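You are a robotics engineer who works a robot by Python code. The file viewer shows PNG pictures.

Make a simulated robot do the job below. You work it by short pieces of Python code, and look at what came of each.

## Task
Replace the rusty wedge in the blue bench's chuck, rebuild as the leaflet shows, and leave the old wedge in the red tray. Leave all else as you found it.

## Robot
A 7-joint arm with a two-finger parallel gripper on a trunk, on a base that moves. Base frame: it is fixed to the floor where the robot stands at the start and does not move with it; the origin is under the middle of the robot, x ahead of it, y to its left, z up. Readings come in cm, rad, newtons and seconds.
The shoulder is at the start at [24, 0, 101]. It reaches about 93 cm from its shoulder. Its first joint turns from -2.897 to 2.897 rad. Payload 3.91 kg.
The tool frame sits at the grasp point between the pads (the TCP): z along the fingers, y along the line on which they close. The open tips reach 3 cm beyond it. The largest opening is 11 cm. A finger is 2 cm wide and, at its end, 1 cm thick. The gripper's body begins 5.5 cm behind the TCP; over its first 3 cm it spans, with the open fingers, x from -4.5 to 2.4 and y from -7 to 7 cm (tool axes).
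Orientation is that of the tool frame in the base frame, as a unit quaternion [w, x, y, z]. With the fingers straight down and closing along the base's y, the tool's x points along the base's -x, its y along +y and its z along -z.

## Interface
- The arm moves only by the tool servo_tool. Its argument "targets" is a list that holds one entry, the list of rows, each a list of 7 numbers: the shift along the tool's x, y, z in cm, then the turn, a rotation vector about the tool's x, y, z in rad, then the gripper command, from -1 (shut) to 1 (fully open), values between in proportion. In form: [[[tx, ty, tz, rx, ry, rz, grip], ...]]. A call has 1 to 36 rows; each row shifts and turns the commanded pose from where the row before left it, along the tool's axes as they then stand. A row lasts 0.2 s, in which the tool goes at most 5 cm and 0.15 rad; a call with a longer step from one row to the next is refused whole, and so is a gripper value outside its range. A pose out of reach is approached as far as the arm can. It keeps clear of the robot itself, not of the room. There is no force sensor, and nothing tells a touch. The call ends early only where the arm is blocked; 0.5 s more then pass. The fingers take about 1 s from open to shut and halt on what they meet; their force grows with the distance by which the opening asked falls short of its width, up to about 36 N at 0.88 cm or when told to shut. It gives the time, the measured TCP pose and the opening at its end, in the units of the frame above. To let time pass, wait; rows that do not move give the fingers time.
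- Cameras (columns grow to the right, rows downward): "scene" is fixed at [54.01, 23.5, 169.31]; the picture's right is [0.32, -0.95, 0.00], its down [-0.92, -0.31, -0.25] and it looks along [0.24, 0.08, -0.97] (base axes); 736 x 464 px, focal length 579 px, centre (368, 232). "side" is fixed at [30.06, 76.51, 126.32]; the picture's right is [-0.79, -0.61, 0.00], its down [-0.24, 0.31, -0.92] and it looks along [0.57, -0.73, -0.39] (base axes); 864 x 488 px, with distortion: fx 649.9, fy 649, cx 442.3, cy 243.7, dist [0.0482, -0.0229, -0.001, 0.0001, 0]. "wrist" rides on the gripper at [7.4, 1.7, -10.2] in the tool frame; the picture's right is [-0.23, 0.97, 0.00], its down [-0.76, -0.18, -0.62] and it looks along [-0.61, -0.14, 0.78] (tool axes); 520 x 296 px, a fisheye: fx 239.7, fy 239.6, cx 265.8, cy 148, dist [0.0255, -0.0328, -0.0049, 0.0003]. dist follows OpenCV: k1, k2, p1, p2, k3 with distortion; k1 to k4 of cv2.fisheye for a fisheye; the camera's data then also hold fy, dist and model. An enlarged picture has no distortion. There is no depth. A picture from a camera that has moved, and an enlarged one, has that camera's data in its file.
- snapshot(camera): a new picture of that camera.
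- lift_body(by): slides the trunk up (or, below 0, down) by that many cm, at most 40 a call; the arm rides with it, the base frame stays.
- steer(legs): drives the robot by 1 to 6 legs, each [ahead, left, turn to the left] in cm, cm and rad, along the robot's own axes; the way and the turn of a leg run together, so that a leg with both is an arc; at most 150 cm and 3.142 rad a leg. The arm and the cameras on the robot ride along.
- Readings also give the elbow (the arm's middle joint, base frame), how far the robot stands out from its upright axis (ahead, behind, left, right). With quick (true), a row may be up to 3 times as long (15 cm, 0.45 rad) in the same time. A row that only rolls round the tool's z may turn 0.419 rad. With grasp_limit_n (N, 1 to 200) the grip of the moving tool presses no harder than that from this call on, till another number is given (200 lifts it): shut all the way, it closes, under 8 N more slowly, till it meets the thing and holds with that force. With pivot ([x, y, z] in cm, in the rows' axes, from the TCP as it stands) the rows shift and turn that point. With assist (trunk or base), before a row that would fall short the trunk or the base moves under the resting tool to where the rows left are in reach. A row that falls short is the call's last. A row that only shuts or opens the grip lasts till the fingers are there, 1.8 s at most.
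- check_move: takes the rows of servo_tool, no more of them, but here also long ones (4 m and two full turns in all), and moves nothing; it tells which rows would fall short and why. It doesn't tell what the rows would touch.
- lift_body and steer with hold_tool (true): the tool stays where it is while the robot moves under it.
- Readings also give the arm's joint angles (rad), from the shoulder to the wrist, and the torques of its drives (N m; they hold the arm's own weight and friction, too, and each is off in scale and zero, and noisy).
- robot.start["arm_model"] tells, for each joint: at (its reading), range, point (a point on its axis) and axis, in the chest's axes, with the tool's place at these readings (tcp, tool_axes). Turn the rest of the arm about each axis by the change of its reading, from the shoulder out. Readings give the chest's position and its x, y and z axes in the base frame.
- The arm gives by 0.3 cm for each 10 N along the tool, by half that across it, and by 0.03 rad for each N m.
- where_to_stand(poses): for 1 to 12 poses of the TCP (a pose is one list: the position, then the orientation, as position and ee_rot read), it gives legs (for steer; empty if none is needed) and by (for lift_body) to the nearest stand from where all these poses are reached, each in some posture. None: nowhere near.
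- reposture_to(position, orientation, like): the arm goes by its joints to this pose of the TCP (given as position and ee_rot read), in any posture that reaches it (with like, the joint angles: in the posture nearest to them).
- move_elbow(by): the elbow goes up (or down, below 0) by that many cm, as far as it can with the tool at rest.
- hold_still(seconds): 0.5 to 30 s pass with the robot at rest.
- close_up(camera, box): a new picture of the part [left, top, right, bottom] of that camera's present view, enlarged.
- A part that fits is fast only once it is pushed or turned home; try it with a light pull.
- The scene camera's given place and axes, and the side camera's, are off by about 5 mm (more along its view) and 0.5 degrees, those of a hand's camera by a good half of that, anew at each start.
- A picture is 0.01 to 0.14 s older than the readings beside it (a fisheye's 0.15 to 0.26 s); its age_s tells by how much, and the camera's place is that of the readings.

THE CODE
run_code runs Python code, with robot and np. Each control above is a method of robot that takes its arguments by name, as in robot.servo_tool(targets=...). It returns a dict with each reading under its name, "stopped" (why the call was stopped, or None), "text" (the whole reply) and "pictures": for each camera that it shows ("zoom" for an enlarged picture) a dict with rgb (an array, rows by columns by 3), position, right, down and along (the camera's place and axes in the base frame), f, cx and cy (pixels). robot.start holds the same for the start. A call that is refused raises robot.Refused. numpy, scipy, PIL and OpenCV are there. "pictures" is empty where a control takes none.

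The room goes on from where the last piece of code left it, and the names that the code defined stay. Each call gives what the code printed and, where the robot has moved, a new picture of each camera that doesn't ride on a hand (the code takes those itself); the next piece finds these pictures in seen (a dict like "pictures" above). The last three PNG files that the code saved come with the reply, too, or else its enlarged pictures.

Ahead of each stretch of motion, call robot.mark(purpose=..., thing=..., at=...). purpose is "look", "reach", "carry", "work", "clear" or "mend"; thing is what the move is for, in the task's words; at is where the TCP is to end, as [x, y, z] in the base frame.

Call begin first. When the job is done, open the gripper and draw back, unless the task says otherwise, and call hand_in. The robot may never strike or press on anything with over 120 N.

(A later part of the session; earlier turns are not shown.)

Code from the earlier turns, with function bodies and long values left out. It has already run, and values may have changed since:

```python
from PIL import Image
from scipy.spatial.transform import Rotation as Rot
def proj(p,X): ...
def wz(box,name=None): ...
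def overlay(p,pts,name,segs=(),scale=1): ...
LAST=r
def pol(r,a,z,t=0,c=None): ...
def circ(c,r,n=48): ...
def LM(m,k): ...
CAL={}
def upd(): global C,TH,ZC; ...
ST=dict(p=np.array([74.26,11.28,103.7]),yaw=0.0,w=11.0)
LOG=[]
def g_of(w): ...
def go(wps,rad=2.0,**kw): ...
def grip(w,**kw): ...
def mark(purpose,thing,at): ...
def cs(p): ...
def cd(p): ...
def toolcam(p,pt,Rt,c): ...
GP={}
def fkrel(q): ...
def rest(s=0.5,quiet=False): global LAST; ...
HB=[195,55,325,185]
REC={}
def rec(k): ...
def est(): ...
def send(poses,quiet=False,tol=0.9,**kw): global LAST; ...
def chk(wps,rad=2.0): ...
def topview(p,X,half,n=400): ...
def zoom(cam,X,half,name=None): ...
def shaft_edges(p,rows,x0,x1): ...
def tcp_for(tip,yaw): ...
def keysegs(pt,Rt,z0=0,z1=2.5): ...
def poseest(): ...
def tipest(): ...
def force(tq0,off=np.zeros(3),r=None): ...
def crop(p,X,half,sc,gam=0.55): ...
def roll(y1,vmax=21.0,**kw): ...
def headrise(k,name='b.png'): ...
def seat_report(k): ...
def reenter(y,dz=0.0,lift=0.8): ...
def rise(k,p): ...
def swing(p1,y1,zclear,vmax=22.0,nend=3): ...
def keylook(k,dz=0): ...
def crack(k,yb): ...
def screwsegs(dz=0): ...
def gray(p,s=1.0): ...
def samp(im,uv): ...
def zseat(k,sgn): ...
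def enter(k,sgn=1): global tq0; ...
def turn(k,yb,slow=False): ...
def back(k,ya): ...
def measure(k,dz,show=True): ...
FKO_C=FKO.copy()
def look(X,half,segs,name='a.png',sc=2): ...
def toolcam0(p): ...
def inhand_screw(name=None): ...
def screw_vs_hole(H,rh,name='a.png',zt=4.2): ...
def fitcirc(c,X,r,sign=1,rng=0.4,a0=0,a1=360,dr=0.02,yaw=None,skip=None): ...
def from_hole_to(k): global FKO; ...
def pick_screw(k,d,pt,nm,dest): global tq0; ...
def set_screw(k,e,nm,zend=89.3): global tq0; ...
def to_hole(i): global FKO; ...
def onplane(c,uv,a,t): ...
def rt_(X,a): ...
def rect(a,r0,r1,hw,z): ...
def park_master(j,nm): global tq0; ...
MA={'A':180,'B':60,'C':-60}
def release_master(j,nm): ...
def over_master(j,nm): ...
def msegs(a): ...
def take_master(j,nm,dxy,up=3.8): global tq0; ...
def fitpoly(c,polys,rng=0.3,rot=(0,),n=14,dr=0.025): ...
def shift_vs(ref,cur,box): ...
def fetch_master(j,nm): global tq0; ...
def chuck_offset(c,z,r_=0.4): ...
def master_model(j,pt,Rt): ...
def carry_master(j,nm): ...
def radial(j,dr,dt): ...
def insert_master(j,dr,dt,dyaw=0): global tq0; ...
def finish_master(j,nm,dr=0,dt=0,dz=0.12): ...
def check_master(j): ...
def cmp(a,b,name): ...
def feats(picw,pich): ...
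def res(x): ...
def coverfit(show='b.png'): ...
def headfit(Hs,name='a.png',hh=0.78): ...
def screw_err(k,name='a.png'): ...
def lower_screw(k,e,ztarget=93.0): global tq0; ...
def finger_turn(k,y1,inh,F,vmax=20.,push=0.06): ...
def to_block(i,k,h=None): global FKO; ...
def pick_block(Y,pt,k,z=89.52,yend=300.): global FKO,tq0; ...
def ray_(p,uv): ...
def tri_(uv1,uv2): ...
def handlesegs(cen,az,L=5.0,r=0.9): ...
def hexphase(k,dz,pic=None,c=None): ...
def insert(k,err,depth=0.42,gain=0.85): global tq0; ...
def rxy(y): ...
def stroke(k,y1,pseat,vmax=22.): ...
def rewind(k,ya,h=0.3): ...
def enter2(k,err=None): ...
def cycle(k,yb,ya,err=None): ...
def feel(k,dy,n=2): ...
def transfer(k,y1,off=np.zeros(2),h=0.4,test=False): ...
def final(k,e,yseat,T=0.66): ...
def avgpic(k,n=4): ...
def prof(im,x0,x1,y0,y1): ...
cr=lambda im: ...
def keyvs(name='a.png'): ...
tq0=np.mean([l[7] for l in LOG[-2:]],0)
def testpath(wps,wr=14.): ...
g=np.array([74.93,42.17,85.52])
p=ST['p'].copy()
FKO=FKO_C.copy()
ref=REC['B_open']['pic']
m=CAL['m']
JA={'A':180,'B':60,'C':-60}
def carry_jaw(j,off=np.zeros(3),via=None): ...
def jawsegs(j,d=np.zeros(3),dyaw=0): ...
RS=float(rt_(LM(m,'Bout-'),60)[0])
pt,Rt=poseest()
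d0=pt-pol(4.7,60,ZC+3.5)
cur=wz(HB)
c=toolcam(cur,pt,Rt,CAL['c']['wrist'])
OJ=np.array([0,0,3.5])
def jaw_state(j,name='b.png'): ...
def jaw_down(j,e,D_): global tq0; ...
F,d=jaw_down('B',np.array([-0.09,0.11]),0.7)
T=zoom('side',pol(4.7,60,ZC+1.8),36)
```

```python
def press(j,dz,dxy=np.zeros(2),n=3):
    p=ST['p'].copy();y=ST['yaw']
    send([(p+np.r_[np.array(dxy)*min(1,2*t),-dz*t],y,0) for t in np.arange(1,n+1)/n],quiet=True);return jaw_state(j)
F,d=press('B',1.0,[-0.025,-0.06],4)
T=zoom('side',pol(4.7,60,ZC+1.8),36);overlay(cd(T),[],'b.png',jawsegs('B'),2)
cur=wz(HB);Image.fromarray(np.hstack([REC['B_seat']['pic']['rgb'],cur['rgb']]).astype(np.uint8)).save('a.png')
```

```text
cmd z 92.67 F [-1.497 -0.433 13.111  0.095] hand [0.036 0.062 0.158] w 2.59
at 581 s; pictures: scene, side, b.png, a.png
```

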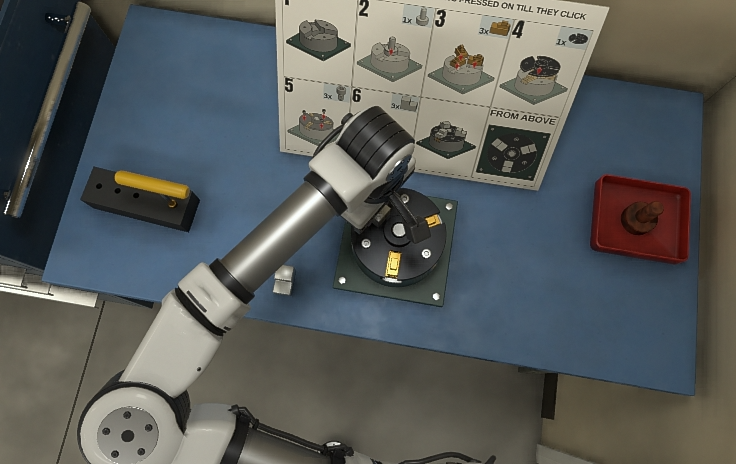

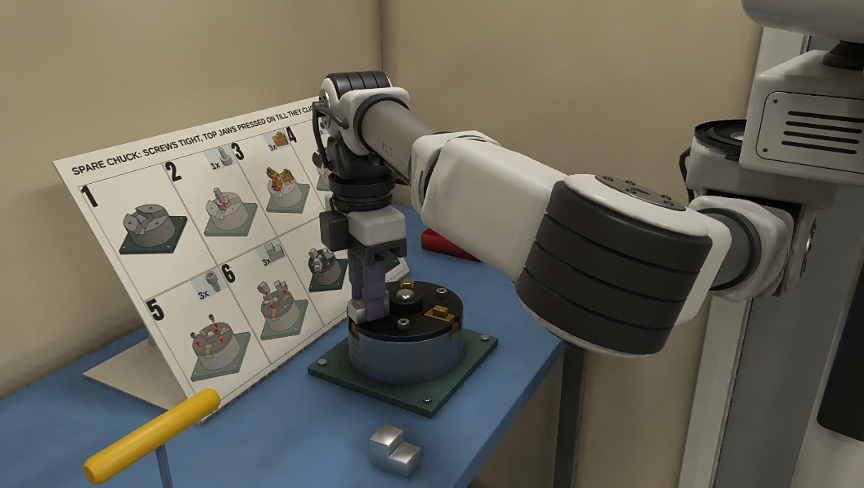

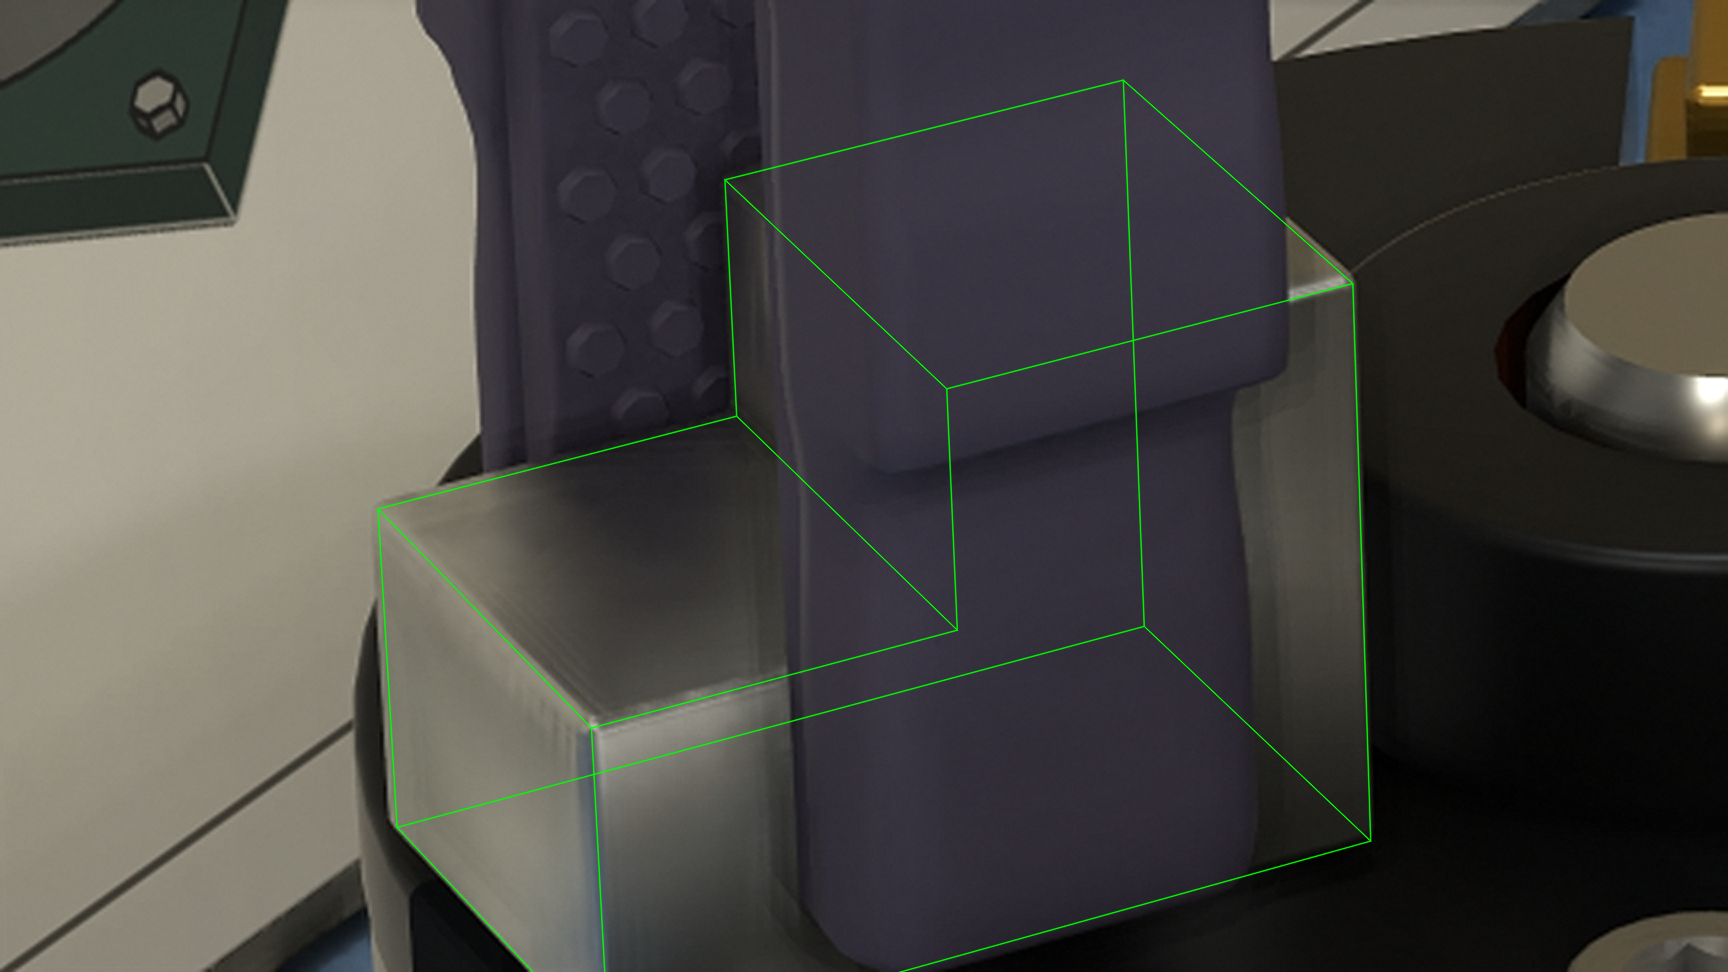

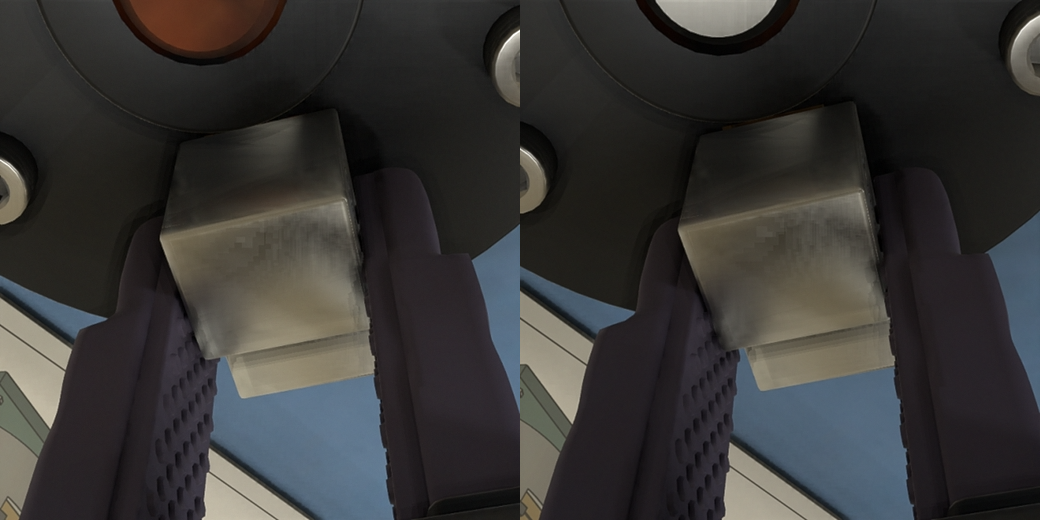

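```python
T1=T
F,d=press('B',0.45,n=2)
T=zoom('side',pol(4.7,60,ZC+1.8),36);overlay(cd(T),[],'b.png',jawsegs('B'),2)
def edge_dy(A,B,boxes):
    return [round(prof(np.asarray(B['rgb']).astype(float),*b)-prof(np.asarray(A['rgb']).astype(float),*b),2) for b in boxes]
BX={'B':[(200,215,235,262),(340,360,335,360)]}
print(edge_dy(T1,T,BX['B']))
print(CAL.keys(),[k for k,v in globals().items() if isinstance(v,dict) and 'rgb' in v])
```

```text
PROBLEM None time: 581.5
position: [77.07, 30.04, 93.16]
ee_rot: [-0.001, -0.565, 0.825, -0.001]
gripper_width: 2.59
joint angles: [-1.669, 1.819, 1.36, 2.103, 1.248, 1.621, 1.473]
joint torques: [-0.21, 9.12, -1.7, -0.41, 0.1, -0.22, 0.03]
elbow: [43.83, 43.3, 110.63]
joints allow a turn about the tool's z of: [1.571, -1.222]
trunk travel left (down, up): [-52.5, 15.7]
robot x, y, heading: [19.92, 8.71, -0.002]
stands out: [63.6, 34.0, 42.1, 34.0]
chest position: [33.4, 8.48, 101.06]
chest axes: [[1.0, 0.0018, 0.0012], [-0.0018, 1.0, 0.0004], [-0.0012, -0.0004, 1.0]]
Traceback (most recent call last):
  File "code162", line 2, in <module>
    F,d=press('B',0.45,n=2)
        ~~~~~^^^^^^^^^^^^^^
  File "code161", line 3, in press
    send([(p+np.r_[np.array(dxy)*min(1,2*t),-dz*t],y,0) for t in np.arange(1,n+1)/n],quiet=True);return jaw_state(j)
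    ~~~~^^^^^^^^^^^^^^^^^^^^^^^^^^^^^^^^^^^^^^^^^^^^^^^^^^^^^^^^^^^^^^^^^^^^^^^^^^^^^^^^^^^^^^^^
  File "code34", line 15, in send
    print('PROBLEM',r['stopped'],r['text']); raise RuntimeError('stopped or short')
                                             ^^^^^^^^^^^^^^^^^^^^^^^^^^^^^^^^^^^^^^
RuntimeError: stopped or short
at 582 s; pictures: scene, side
```

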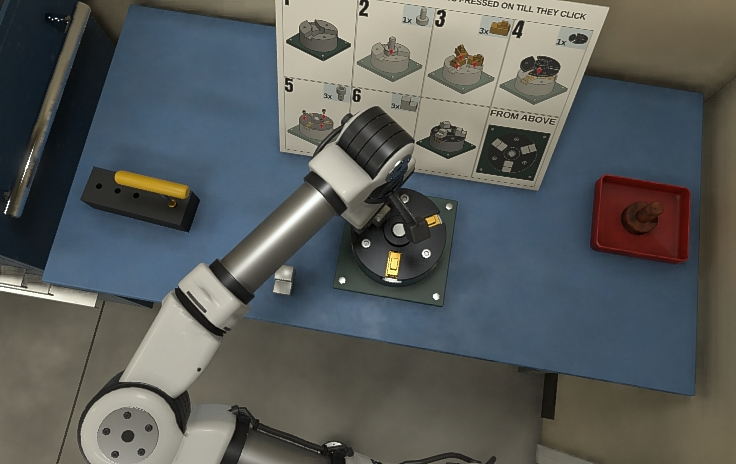

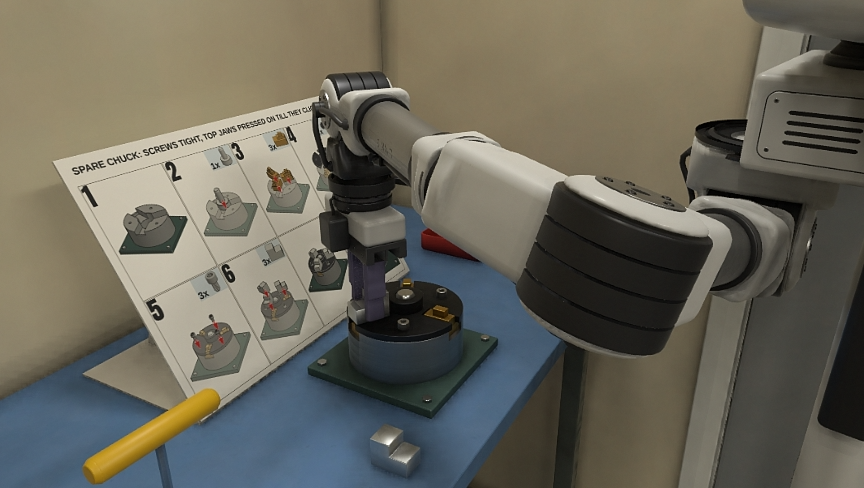

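```python
F,d=jaw_state('B')
T=zoom('side',pol(4.7,60,ZC+1.8),36);overlay(cd(T),[],'b.png',jawsegs('B'),2)
def edge_dy(A,B,boxes):
    return [round(prof(np.asarray(B['rgb']).astype(float),*b)-prof(np.asarray(A['rgb']).astype(float),*b),2) for b in boxes]
BX={'B':[(200,215,235,262),(340,360,335,360)]}
print(edge_dy(T1,T,BX['B']))
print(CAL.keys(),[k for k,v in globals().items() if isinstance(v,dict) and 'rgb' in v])
prev=None
for l in LOG[:40]:
    if 92.5<l[1][2]<97 and l[0]<35:
        if prev is None or l[5]>3: prev=l
        print(round(l[0],1),l[1],round(l[2]),'err',l[3],'w',l[5],'F',force(np.array(prev[7]),OJ,{'joint angles':l[6],'joint torques':l[7]}))
```

```text
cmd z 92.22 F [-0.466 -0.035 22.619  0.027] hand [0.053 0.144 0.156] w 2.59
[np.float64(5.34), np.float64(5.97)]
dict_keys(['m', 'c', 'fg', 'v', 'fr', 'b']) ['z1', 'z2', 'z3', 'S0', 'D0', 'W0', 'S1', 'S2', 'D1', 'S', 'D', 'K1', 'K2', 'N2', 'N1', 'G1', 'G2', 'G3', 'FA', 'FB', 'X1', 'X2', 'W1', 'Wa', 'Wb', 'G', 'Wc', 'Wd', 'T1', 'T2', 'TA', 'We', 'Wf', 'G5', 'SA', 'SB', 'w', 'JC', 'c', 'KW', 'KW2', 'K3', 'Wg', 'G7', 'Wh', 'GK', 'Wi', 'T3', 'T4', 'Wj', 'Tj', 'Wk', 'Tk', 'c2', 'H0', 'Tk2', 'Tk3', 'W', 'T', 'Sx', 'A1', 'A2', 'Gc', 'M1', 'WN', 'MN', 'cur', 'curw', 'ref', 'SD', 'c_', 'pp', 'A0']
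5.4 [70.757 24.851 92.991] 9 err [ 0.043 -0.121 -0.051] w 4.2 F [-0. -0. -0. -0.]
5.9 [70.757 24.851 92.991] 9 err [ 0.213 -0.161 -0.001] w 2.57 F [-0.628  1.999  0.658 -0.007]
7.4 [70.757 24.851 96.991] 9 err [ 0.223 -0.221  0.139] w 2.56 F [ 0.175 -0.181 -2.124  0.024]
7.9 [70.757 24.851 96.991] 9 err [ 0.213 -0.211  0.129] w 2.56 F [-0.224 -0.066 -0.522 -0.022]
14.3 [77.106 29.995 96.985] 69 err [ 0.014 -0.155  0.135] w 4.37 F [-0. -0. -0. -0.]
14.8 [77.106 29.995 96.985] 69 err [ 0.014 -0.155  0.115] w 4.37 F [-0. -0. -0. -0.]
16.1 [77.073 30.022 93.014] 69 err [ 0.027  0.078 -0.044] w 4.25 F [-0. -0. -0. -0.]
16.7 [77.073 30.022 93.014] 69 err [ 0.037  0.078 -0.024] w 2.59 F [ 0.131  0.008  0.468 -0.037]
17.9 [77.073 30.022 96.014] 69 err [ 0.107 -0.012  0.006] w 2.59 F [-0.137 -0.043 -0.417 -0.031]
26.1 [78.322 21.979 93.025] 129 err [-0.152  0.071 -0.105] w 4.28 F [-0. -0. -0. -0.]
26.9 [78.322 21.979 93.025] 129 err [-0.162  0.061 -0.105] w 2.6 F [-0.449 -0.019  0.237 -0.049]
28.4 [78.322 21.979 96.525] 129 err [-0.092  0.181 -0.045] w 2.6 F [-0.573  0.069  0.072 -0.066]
at 582 s; pictures: b.png
```

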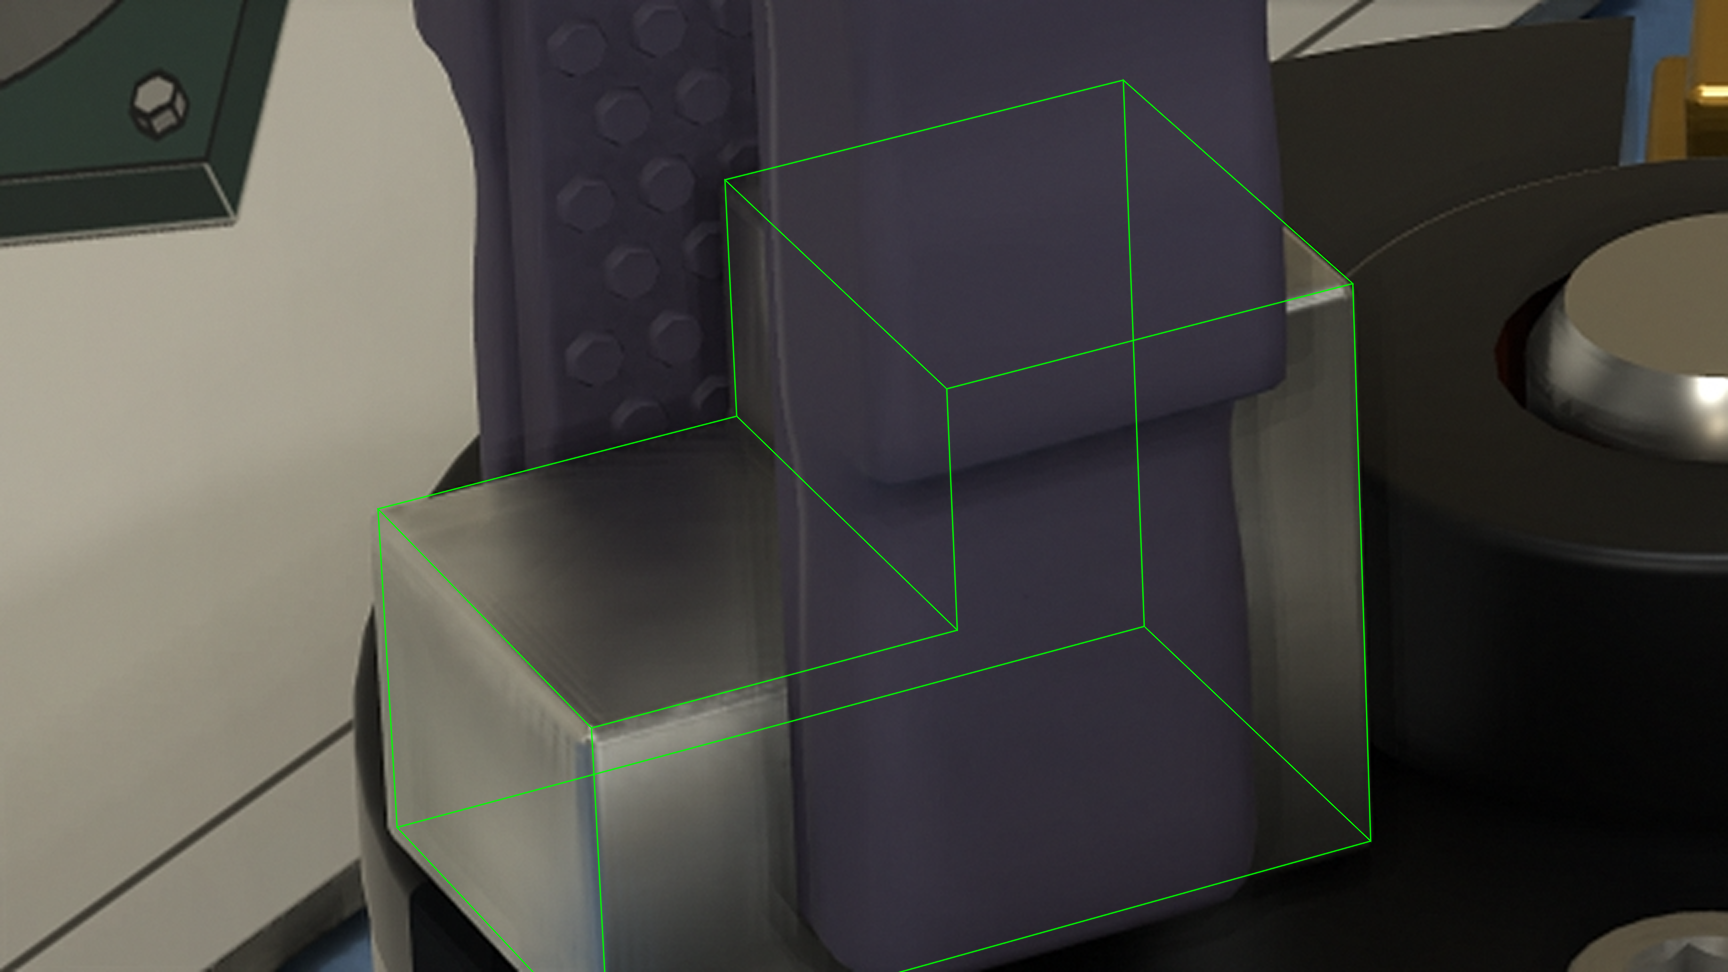

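```python
T2=T
def press(j,dz,dxy=np.zeros(2),n=3):
    p=ST['p'].copy();y=ST['yaw']
    send([(p+np.r_[np.array(dxy)*min(1,2*t),-dz*t],y,0) for t in np.arange(1,n+1)/n],quiet=True,tol=1.6);return jaw_state(j)
p=ST['p'].copy();send([(np.r_[p[:2],z],ST['yaw'],0) for z in(92.7,93.1,93.3,93.4)],quiet=True);F,d=jaw_state('B')
T=zoom('side',pol(4.7,60,ZC+1.8),36);overlay(cd(T),[],'b.png',jawsegs('B'),2)
print(edge_dy(T2,T,[(200,215,215,262),(340,360,320,360)]))
```

```text
cmd z 93.40 F [ 0.2   -0.188 -8.456  0.082] hand [0.019 0.06  0.196] w 2.59
[np.float64(-5.0), np.float64(-5.19)]
at 583 s; pictures: scene, side, b.png
```

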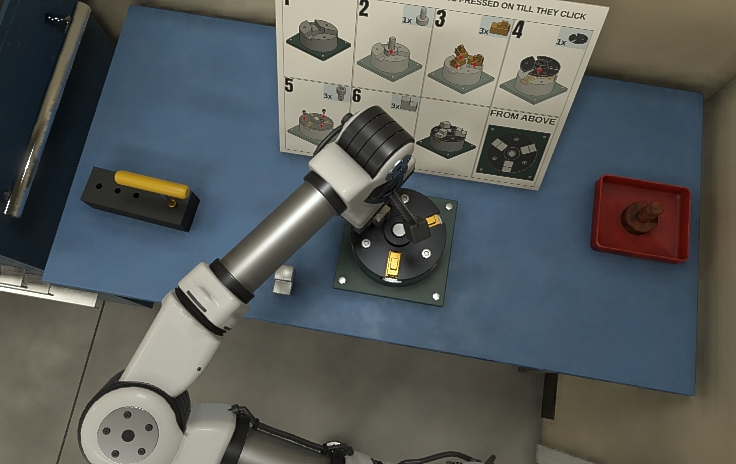

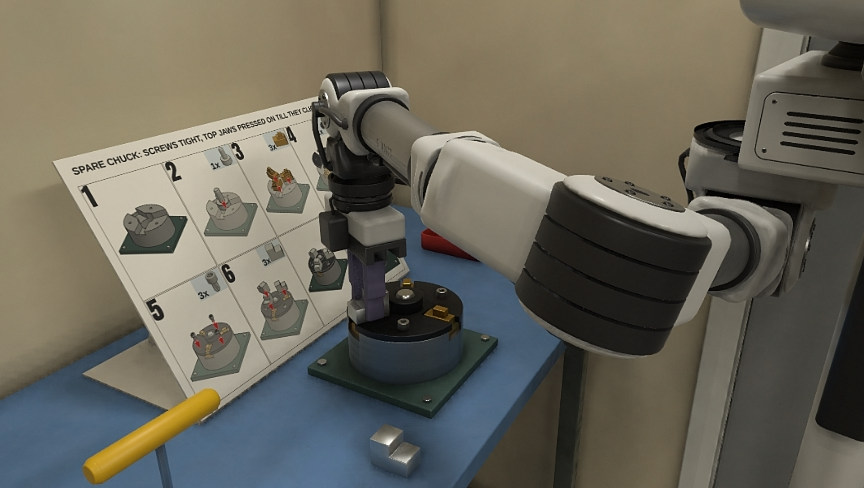

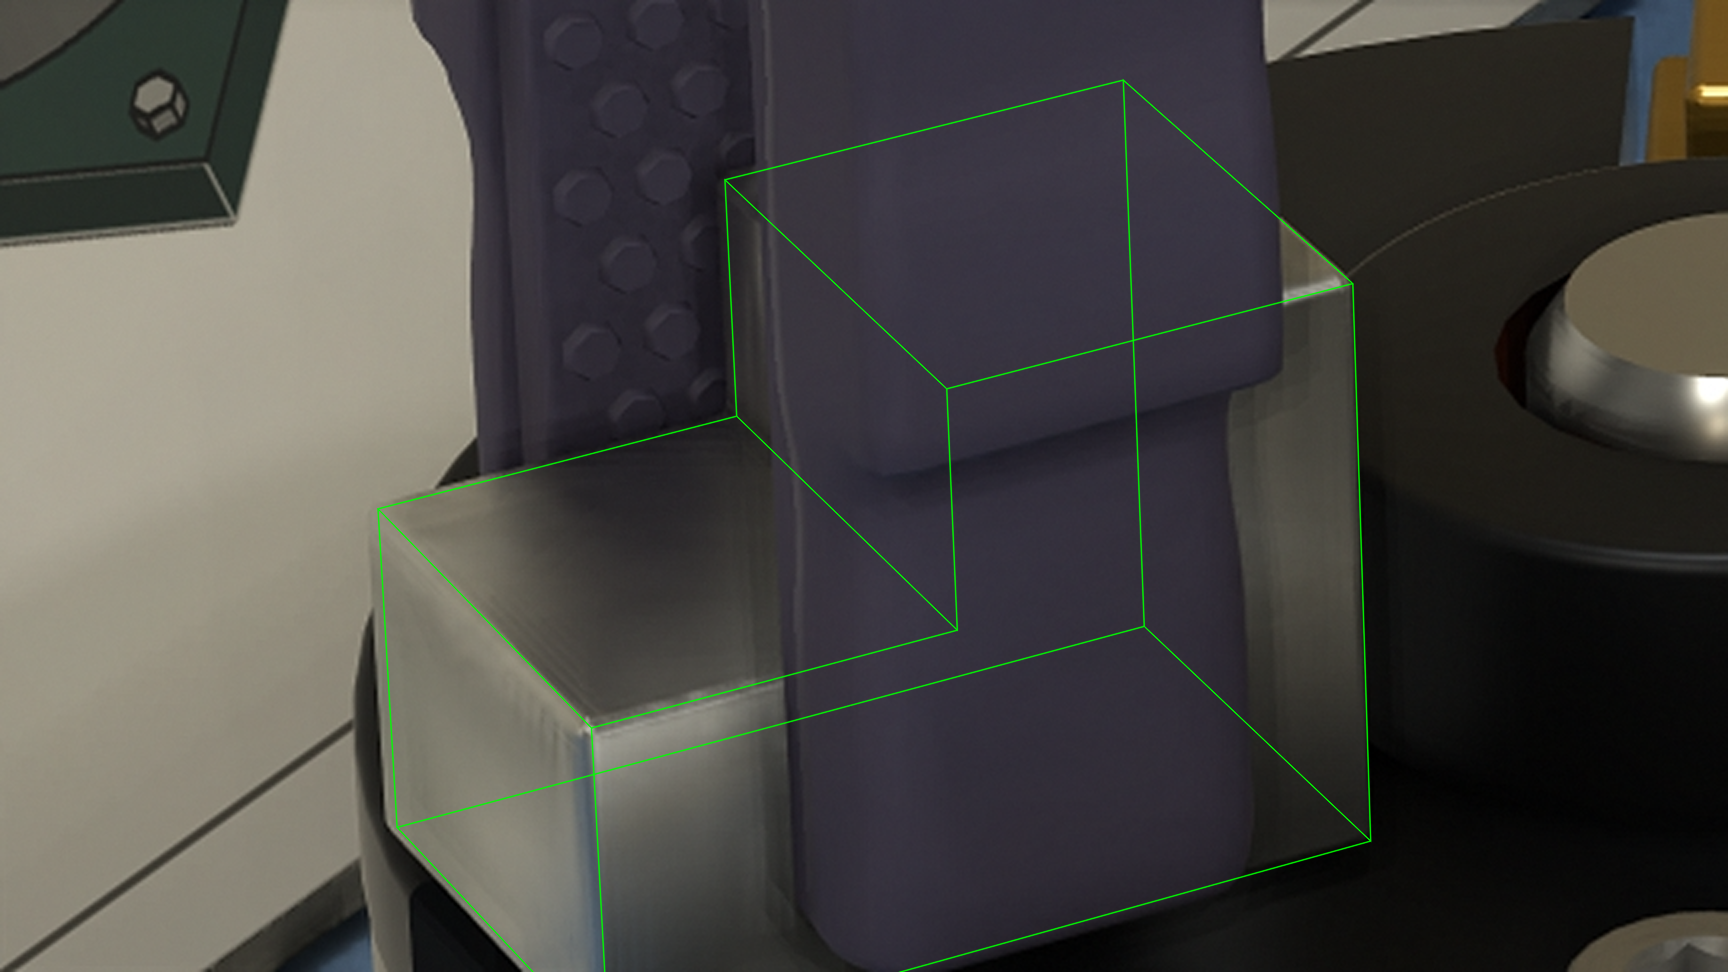

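```python
def release_jaw(zfree):
    mark('clear','top jaw',ST['p']+[0,0,5])
    send([(np.r_[ST['p'][:2],zfree],ST['yaw'],0)],quiet=True);grip(4.3,quiet=True)
release_jaw(93.05)
g=np.array([64.62,39.80,85.55])
mark('reach','top jaw',g)
p=ST['p'].copy()
go([(p+[0,0,3.2],None,None,1.8),(p+[-0.5,0.5,5.2],62,None,2.8),(np.r_[g[:2]+[1.5,-1.2],97],16,4.3,4.0),(np.r_[g[:2],92],8.8,None,4.0),(g+[0,0,2],None,None,2.2),(g,None,None,1.1)],rad=2.5);rest()
cur=wz(HB);ref=REC['A_open']['pic']
Image.fromarray(np.hstack([ref['rgb'],cur['rgb'],REC['A_seat']['pic']['rgb']]).astype(np.uint8)).save('a.png')
print(poseest()[0],REC['A_open']['fk']+FKO,REC['A_open']['pos'])
T=zoom('scene',pol(0,0,ZC+1),62);overlay(cs(T),[],'b.png',jawsegs('B')[:2],2)
```

```text
t 587.5 cmd [64.62 39.8  85.55] 8.8 err [-0.07  0.19  0.03] [-0.002 -0.    -0.003] fk [-0.109  0.279  0.339] w 4.28 q [-2.051, 1.374, 1.309, 2.224, 1.571, 1.895, 2.843] tq [-0.29, 14.05, -8.2, 0.03, 0.08, -0.16, 0.02] elb [30.35, 41.48, 94.36]
rest t 588.0 err [-0.02  0.2   0.02] [-0.002 -0.    -0.003] w 4.28 q [-2.049, 1.374, 1.311, 2.224, 1.571, 1.895, 2.843] tq [-0.89, 13.96, -8.66, 0.14, 0.01, -0.08, 0.02]
[64.562 40.008 85.62 ] [64.519 39.933 85.48 ] [64.63 39.85 85.61]
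at 588 s; pictures: scene, side, a.png, b.png
```

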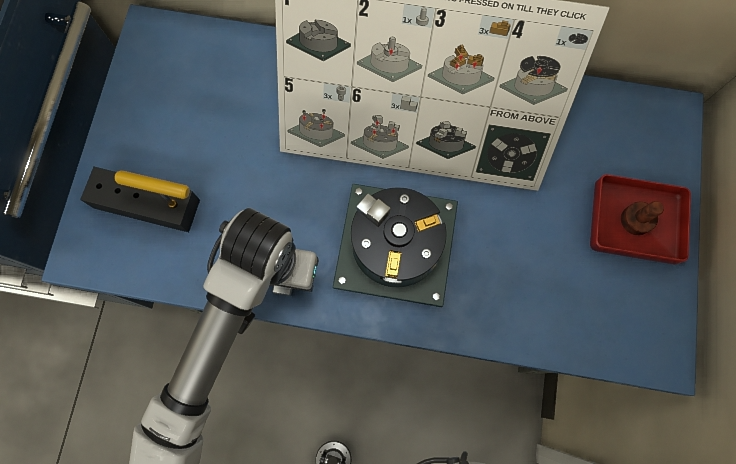

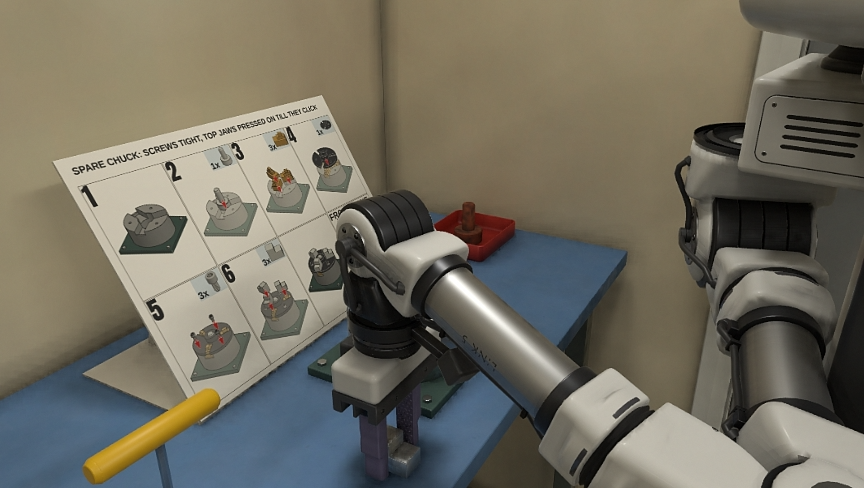

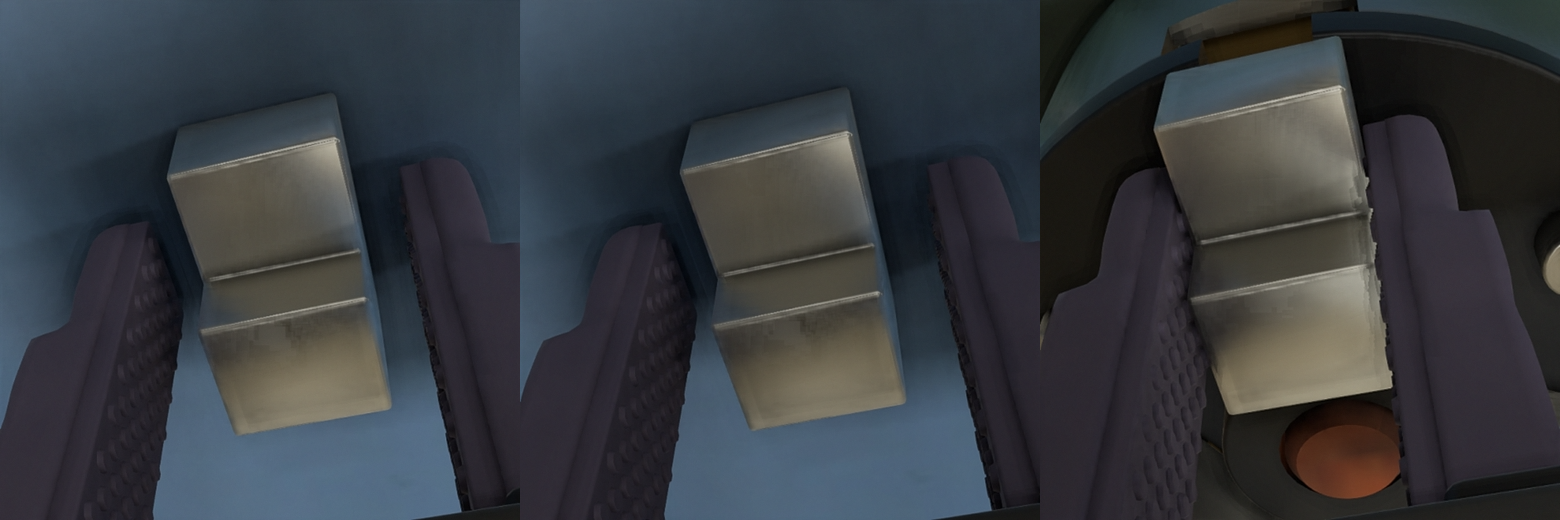

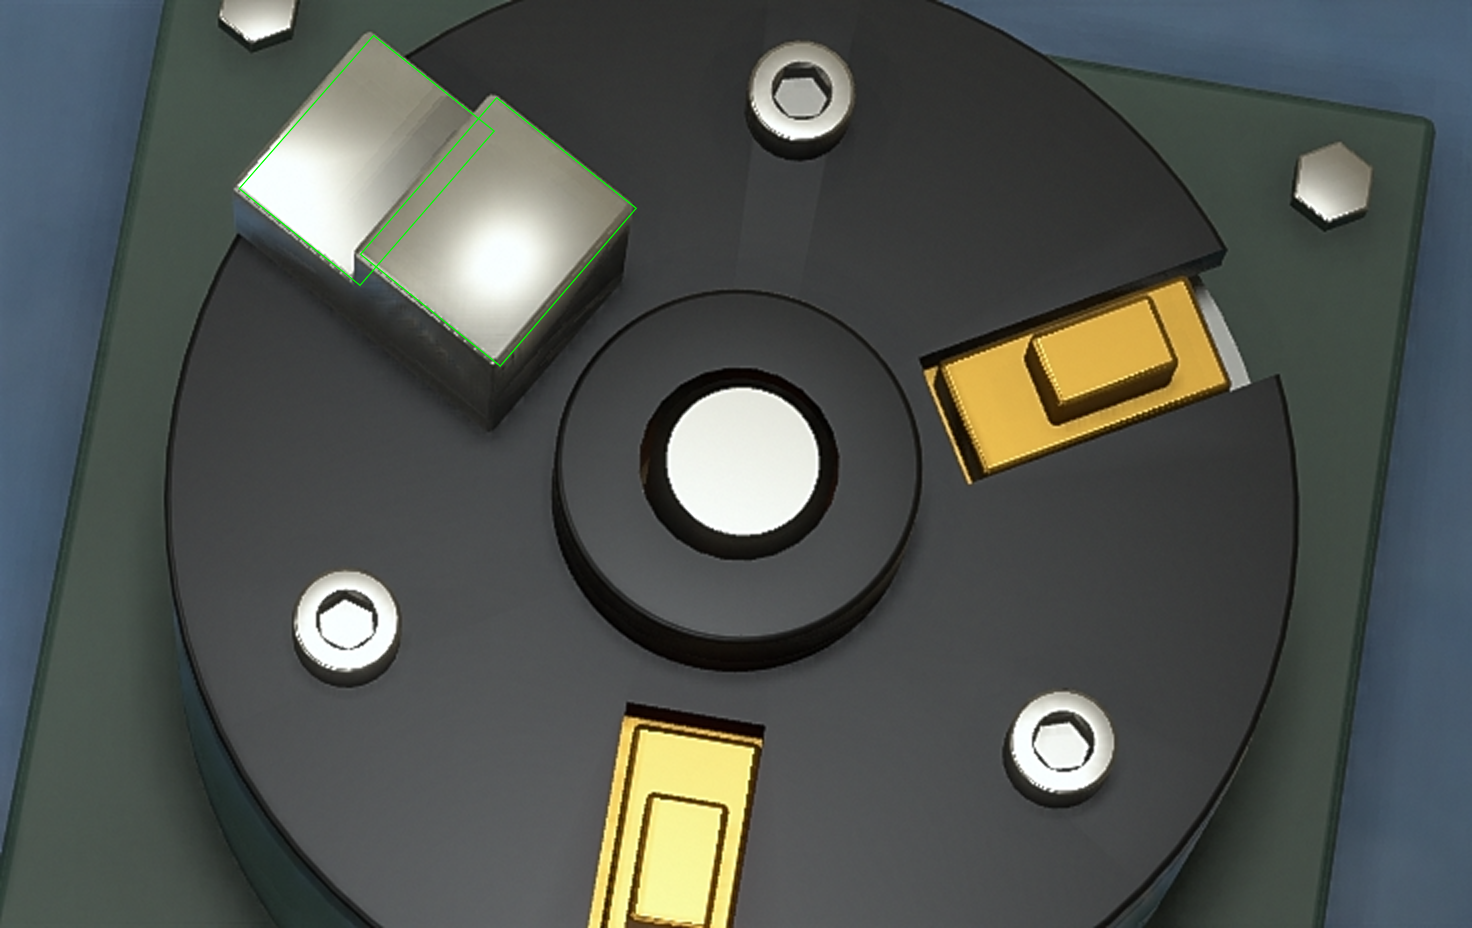

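```python
grip(0)
carry_jaw('A',np.array([0.08,-0.05,0]))
def jawlook(j):
    pt,Rt=poseest();d0=pt-pol(4.7,JA[j],ZC+3.5);print('hand',d0)
    cur=wz([185,30,335,180]);c=toolcam(cur,pt,Rt,CAL['c']['wrist'])
    overlay(c,[],'a.png',jawsegs(j,d0)+[circ(pol(0,0,ZC+1.45),2.15),circ(pol(0,0,ZC+1.45),1.15),circ(pol(0,0,ZC-0.05),6.87,96),rect(JA[j],2.8,6.35,0.78,0.0)]+screwsegs(),2)
    T=zoom('side',pol(4.7,JA[j],ZC+1.8),36);overlay(cd(T),[],'b.png',jawsegs(j,d0)+[rect(JA[j],3.96,5.47,0.5,0.9),rect(JA[j],3.96,5.47,0.5,0.0)],2)
    return c,T,d0,Rt
c,T,d0,Rt=jawlook('A')
```

```text
t 588.8 cmd [64.62 39.8  85.55] 8.8 err [-0.02  0.21  0.03] [-0.002 -0.    -0.003] fk [-0.046  0.237  0.339] w 2.55 q [-2.049, 1.374, 1.309, 2.224, 1.571, 1.895, 2.843] tq [-0.74, 13.59, -8.53, 0.4, 0.04, -0.11, 0.05] elb [30.49, 41.52, 94.49]
t 591.8 cmd [70.805 24.854 94.368] 8.8 err [-0.295  0.246  0.242] [-0.002 -0.    -0.003] fk [-0.259  0.238  0.142] w 2.55 q [-1.791, 1.827, 1.22, 2.34, 1.143, 1.632, 2.384] tq [-0.39, 11.24, -7.75, -3.72, 0.05, -0.09, 0.08] elb [39.69, 42.76, 111.38]
rest t 592.3 err [-0.295  0.266  0.272] [-0.002 -0.    -0.003] w 2.55 q [-1.791, 1.827, 1.218, 2.339, 1.141, 1.632, 2.384] tq [-0.87, 11.89, -8.0, -3.59, 0.0, -0.05, 0.02]
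hand [-0.167  0.169  1.567]
at 592 s; pictures: scene, side, a.png, b.png
```

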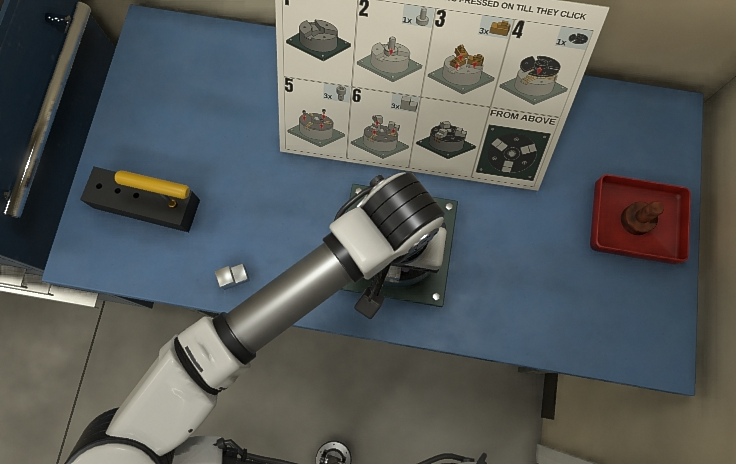

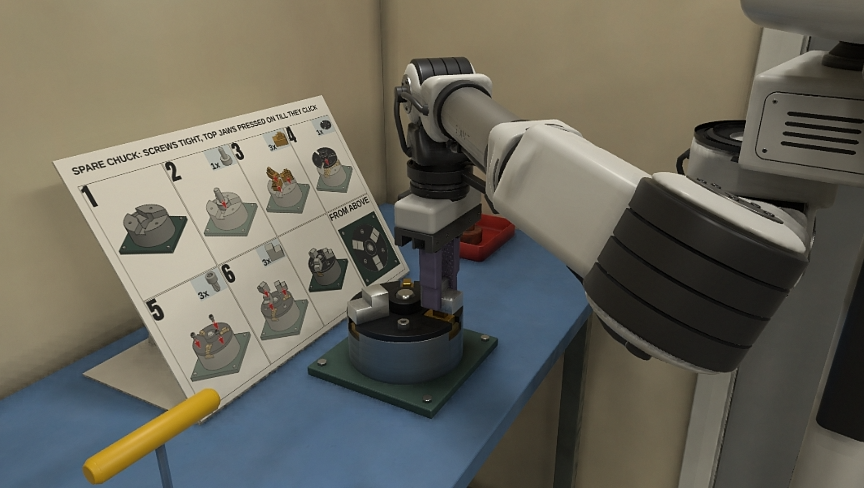

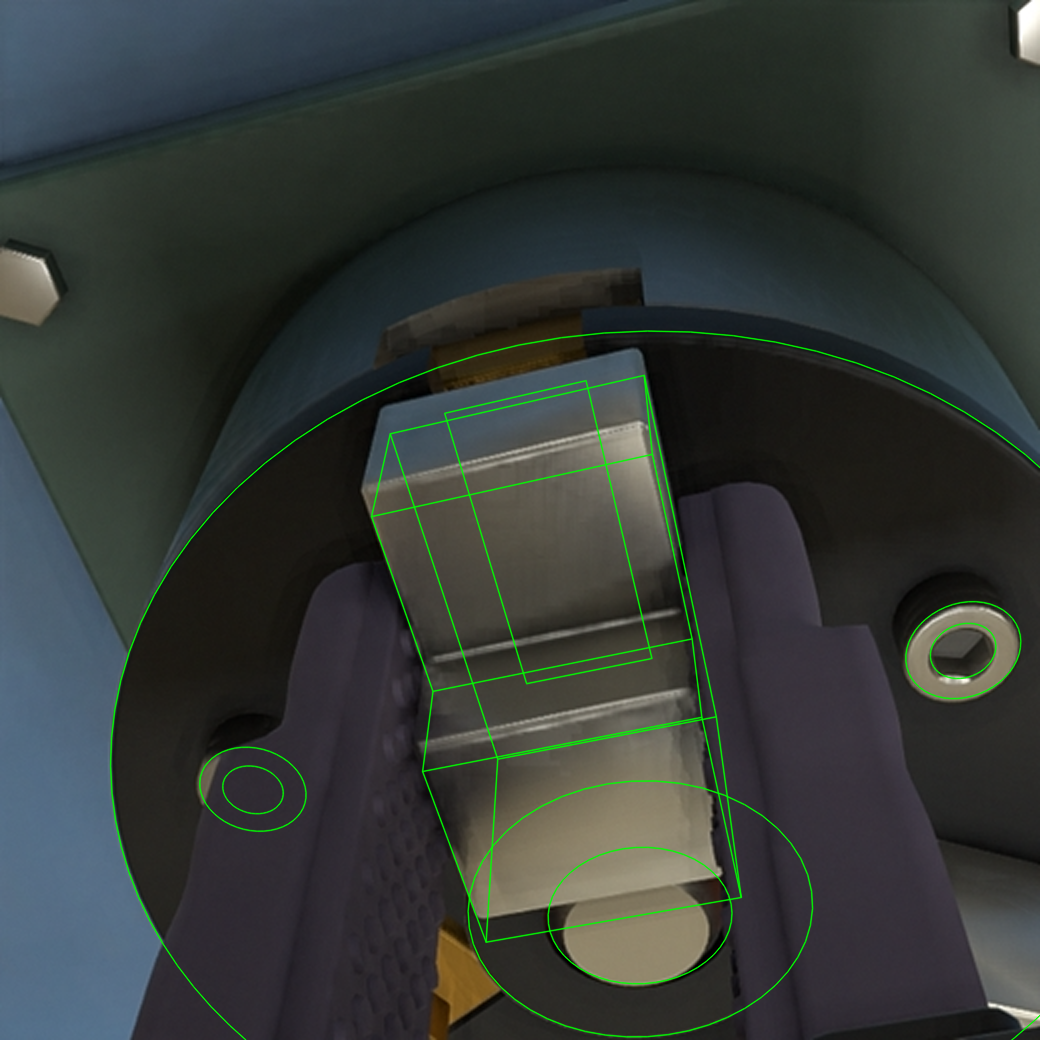

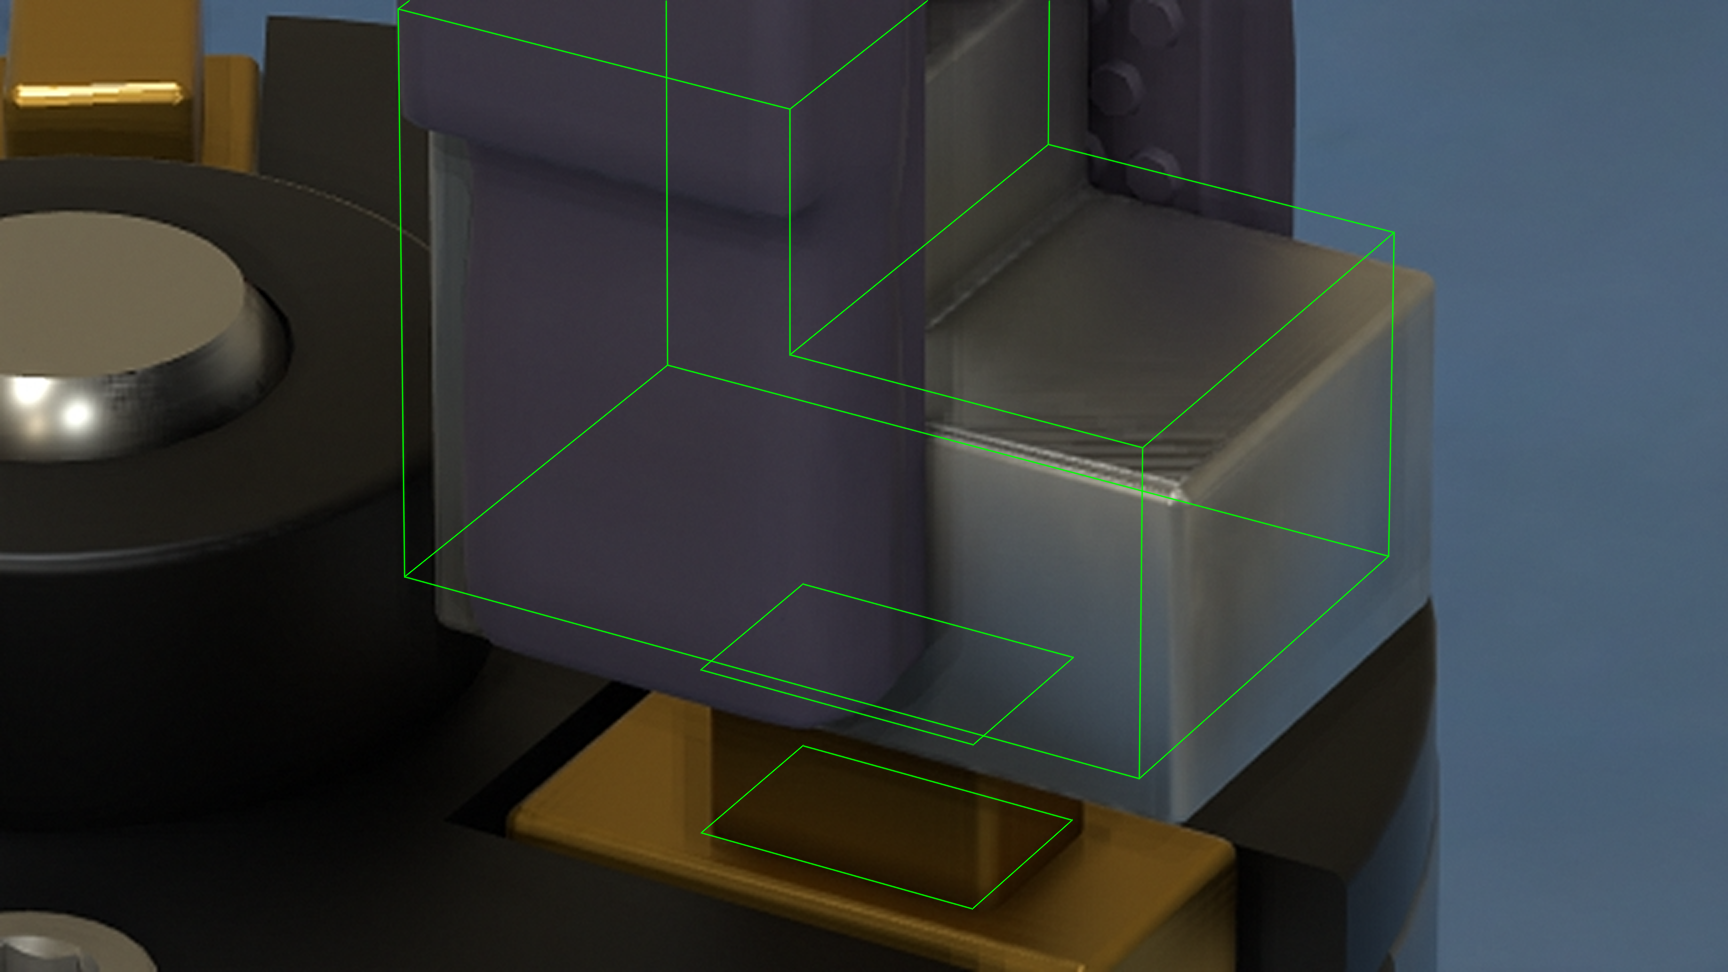

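```python
def jac(cam,X):
    u0=proj(cam,X)[0];return np.array([(proj(cam,X+0.1*e_)[0]-u0)*10 for e_ in np.eye(3)]).T
X=pol(5.5,180,ZC+1.5)+d0
J=np.vstack([jac(cd(T),X),jac(c,X)])*2
b=np.array([37.6,45.4,-6,-27-2]);w=np.array([1/4,1/6,1/2,1/3])
dj=np.linalg.lstsq(J*w[:,None],b*w,rcond=None)[0];print(dj,J@dj-b)
e=d0+dj-radial('mA' if 'mA' in MA else 'A',0.02,0);print('jaw offset',e)
mark('work','top jaw',pol(4.7,180,ZC+3.5))
F,d=jaw_down('A',e*0.92,e[2]-0.6)
T=zoom('side',pol(4.7,180,ZC+1.8),36);overlay(cd(T),[],'b.png',jawsegs('A',np.r_[0,0,0.6]),2)
```

```text
[-0.197 -0.041 -0.197] [0.179 0.241 0.041 0.208]
jaw offset [-0.344  0.131  1.37 ]
cmd z 93.60 F [-0.527 -0.077  0.691 -0.064] hand [0.269 0.049 0.745] w 2.55
at 594 s; pictures: scene, side, b.png
```

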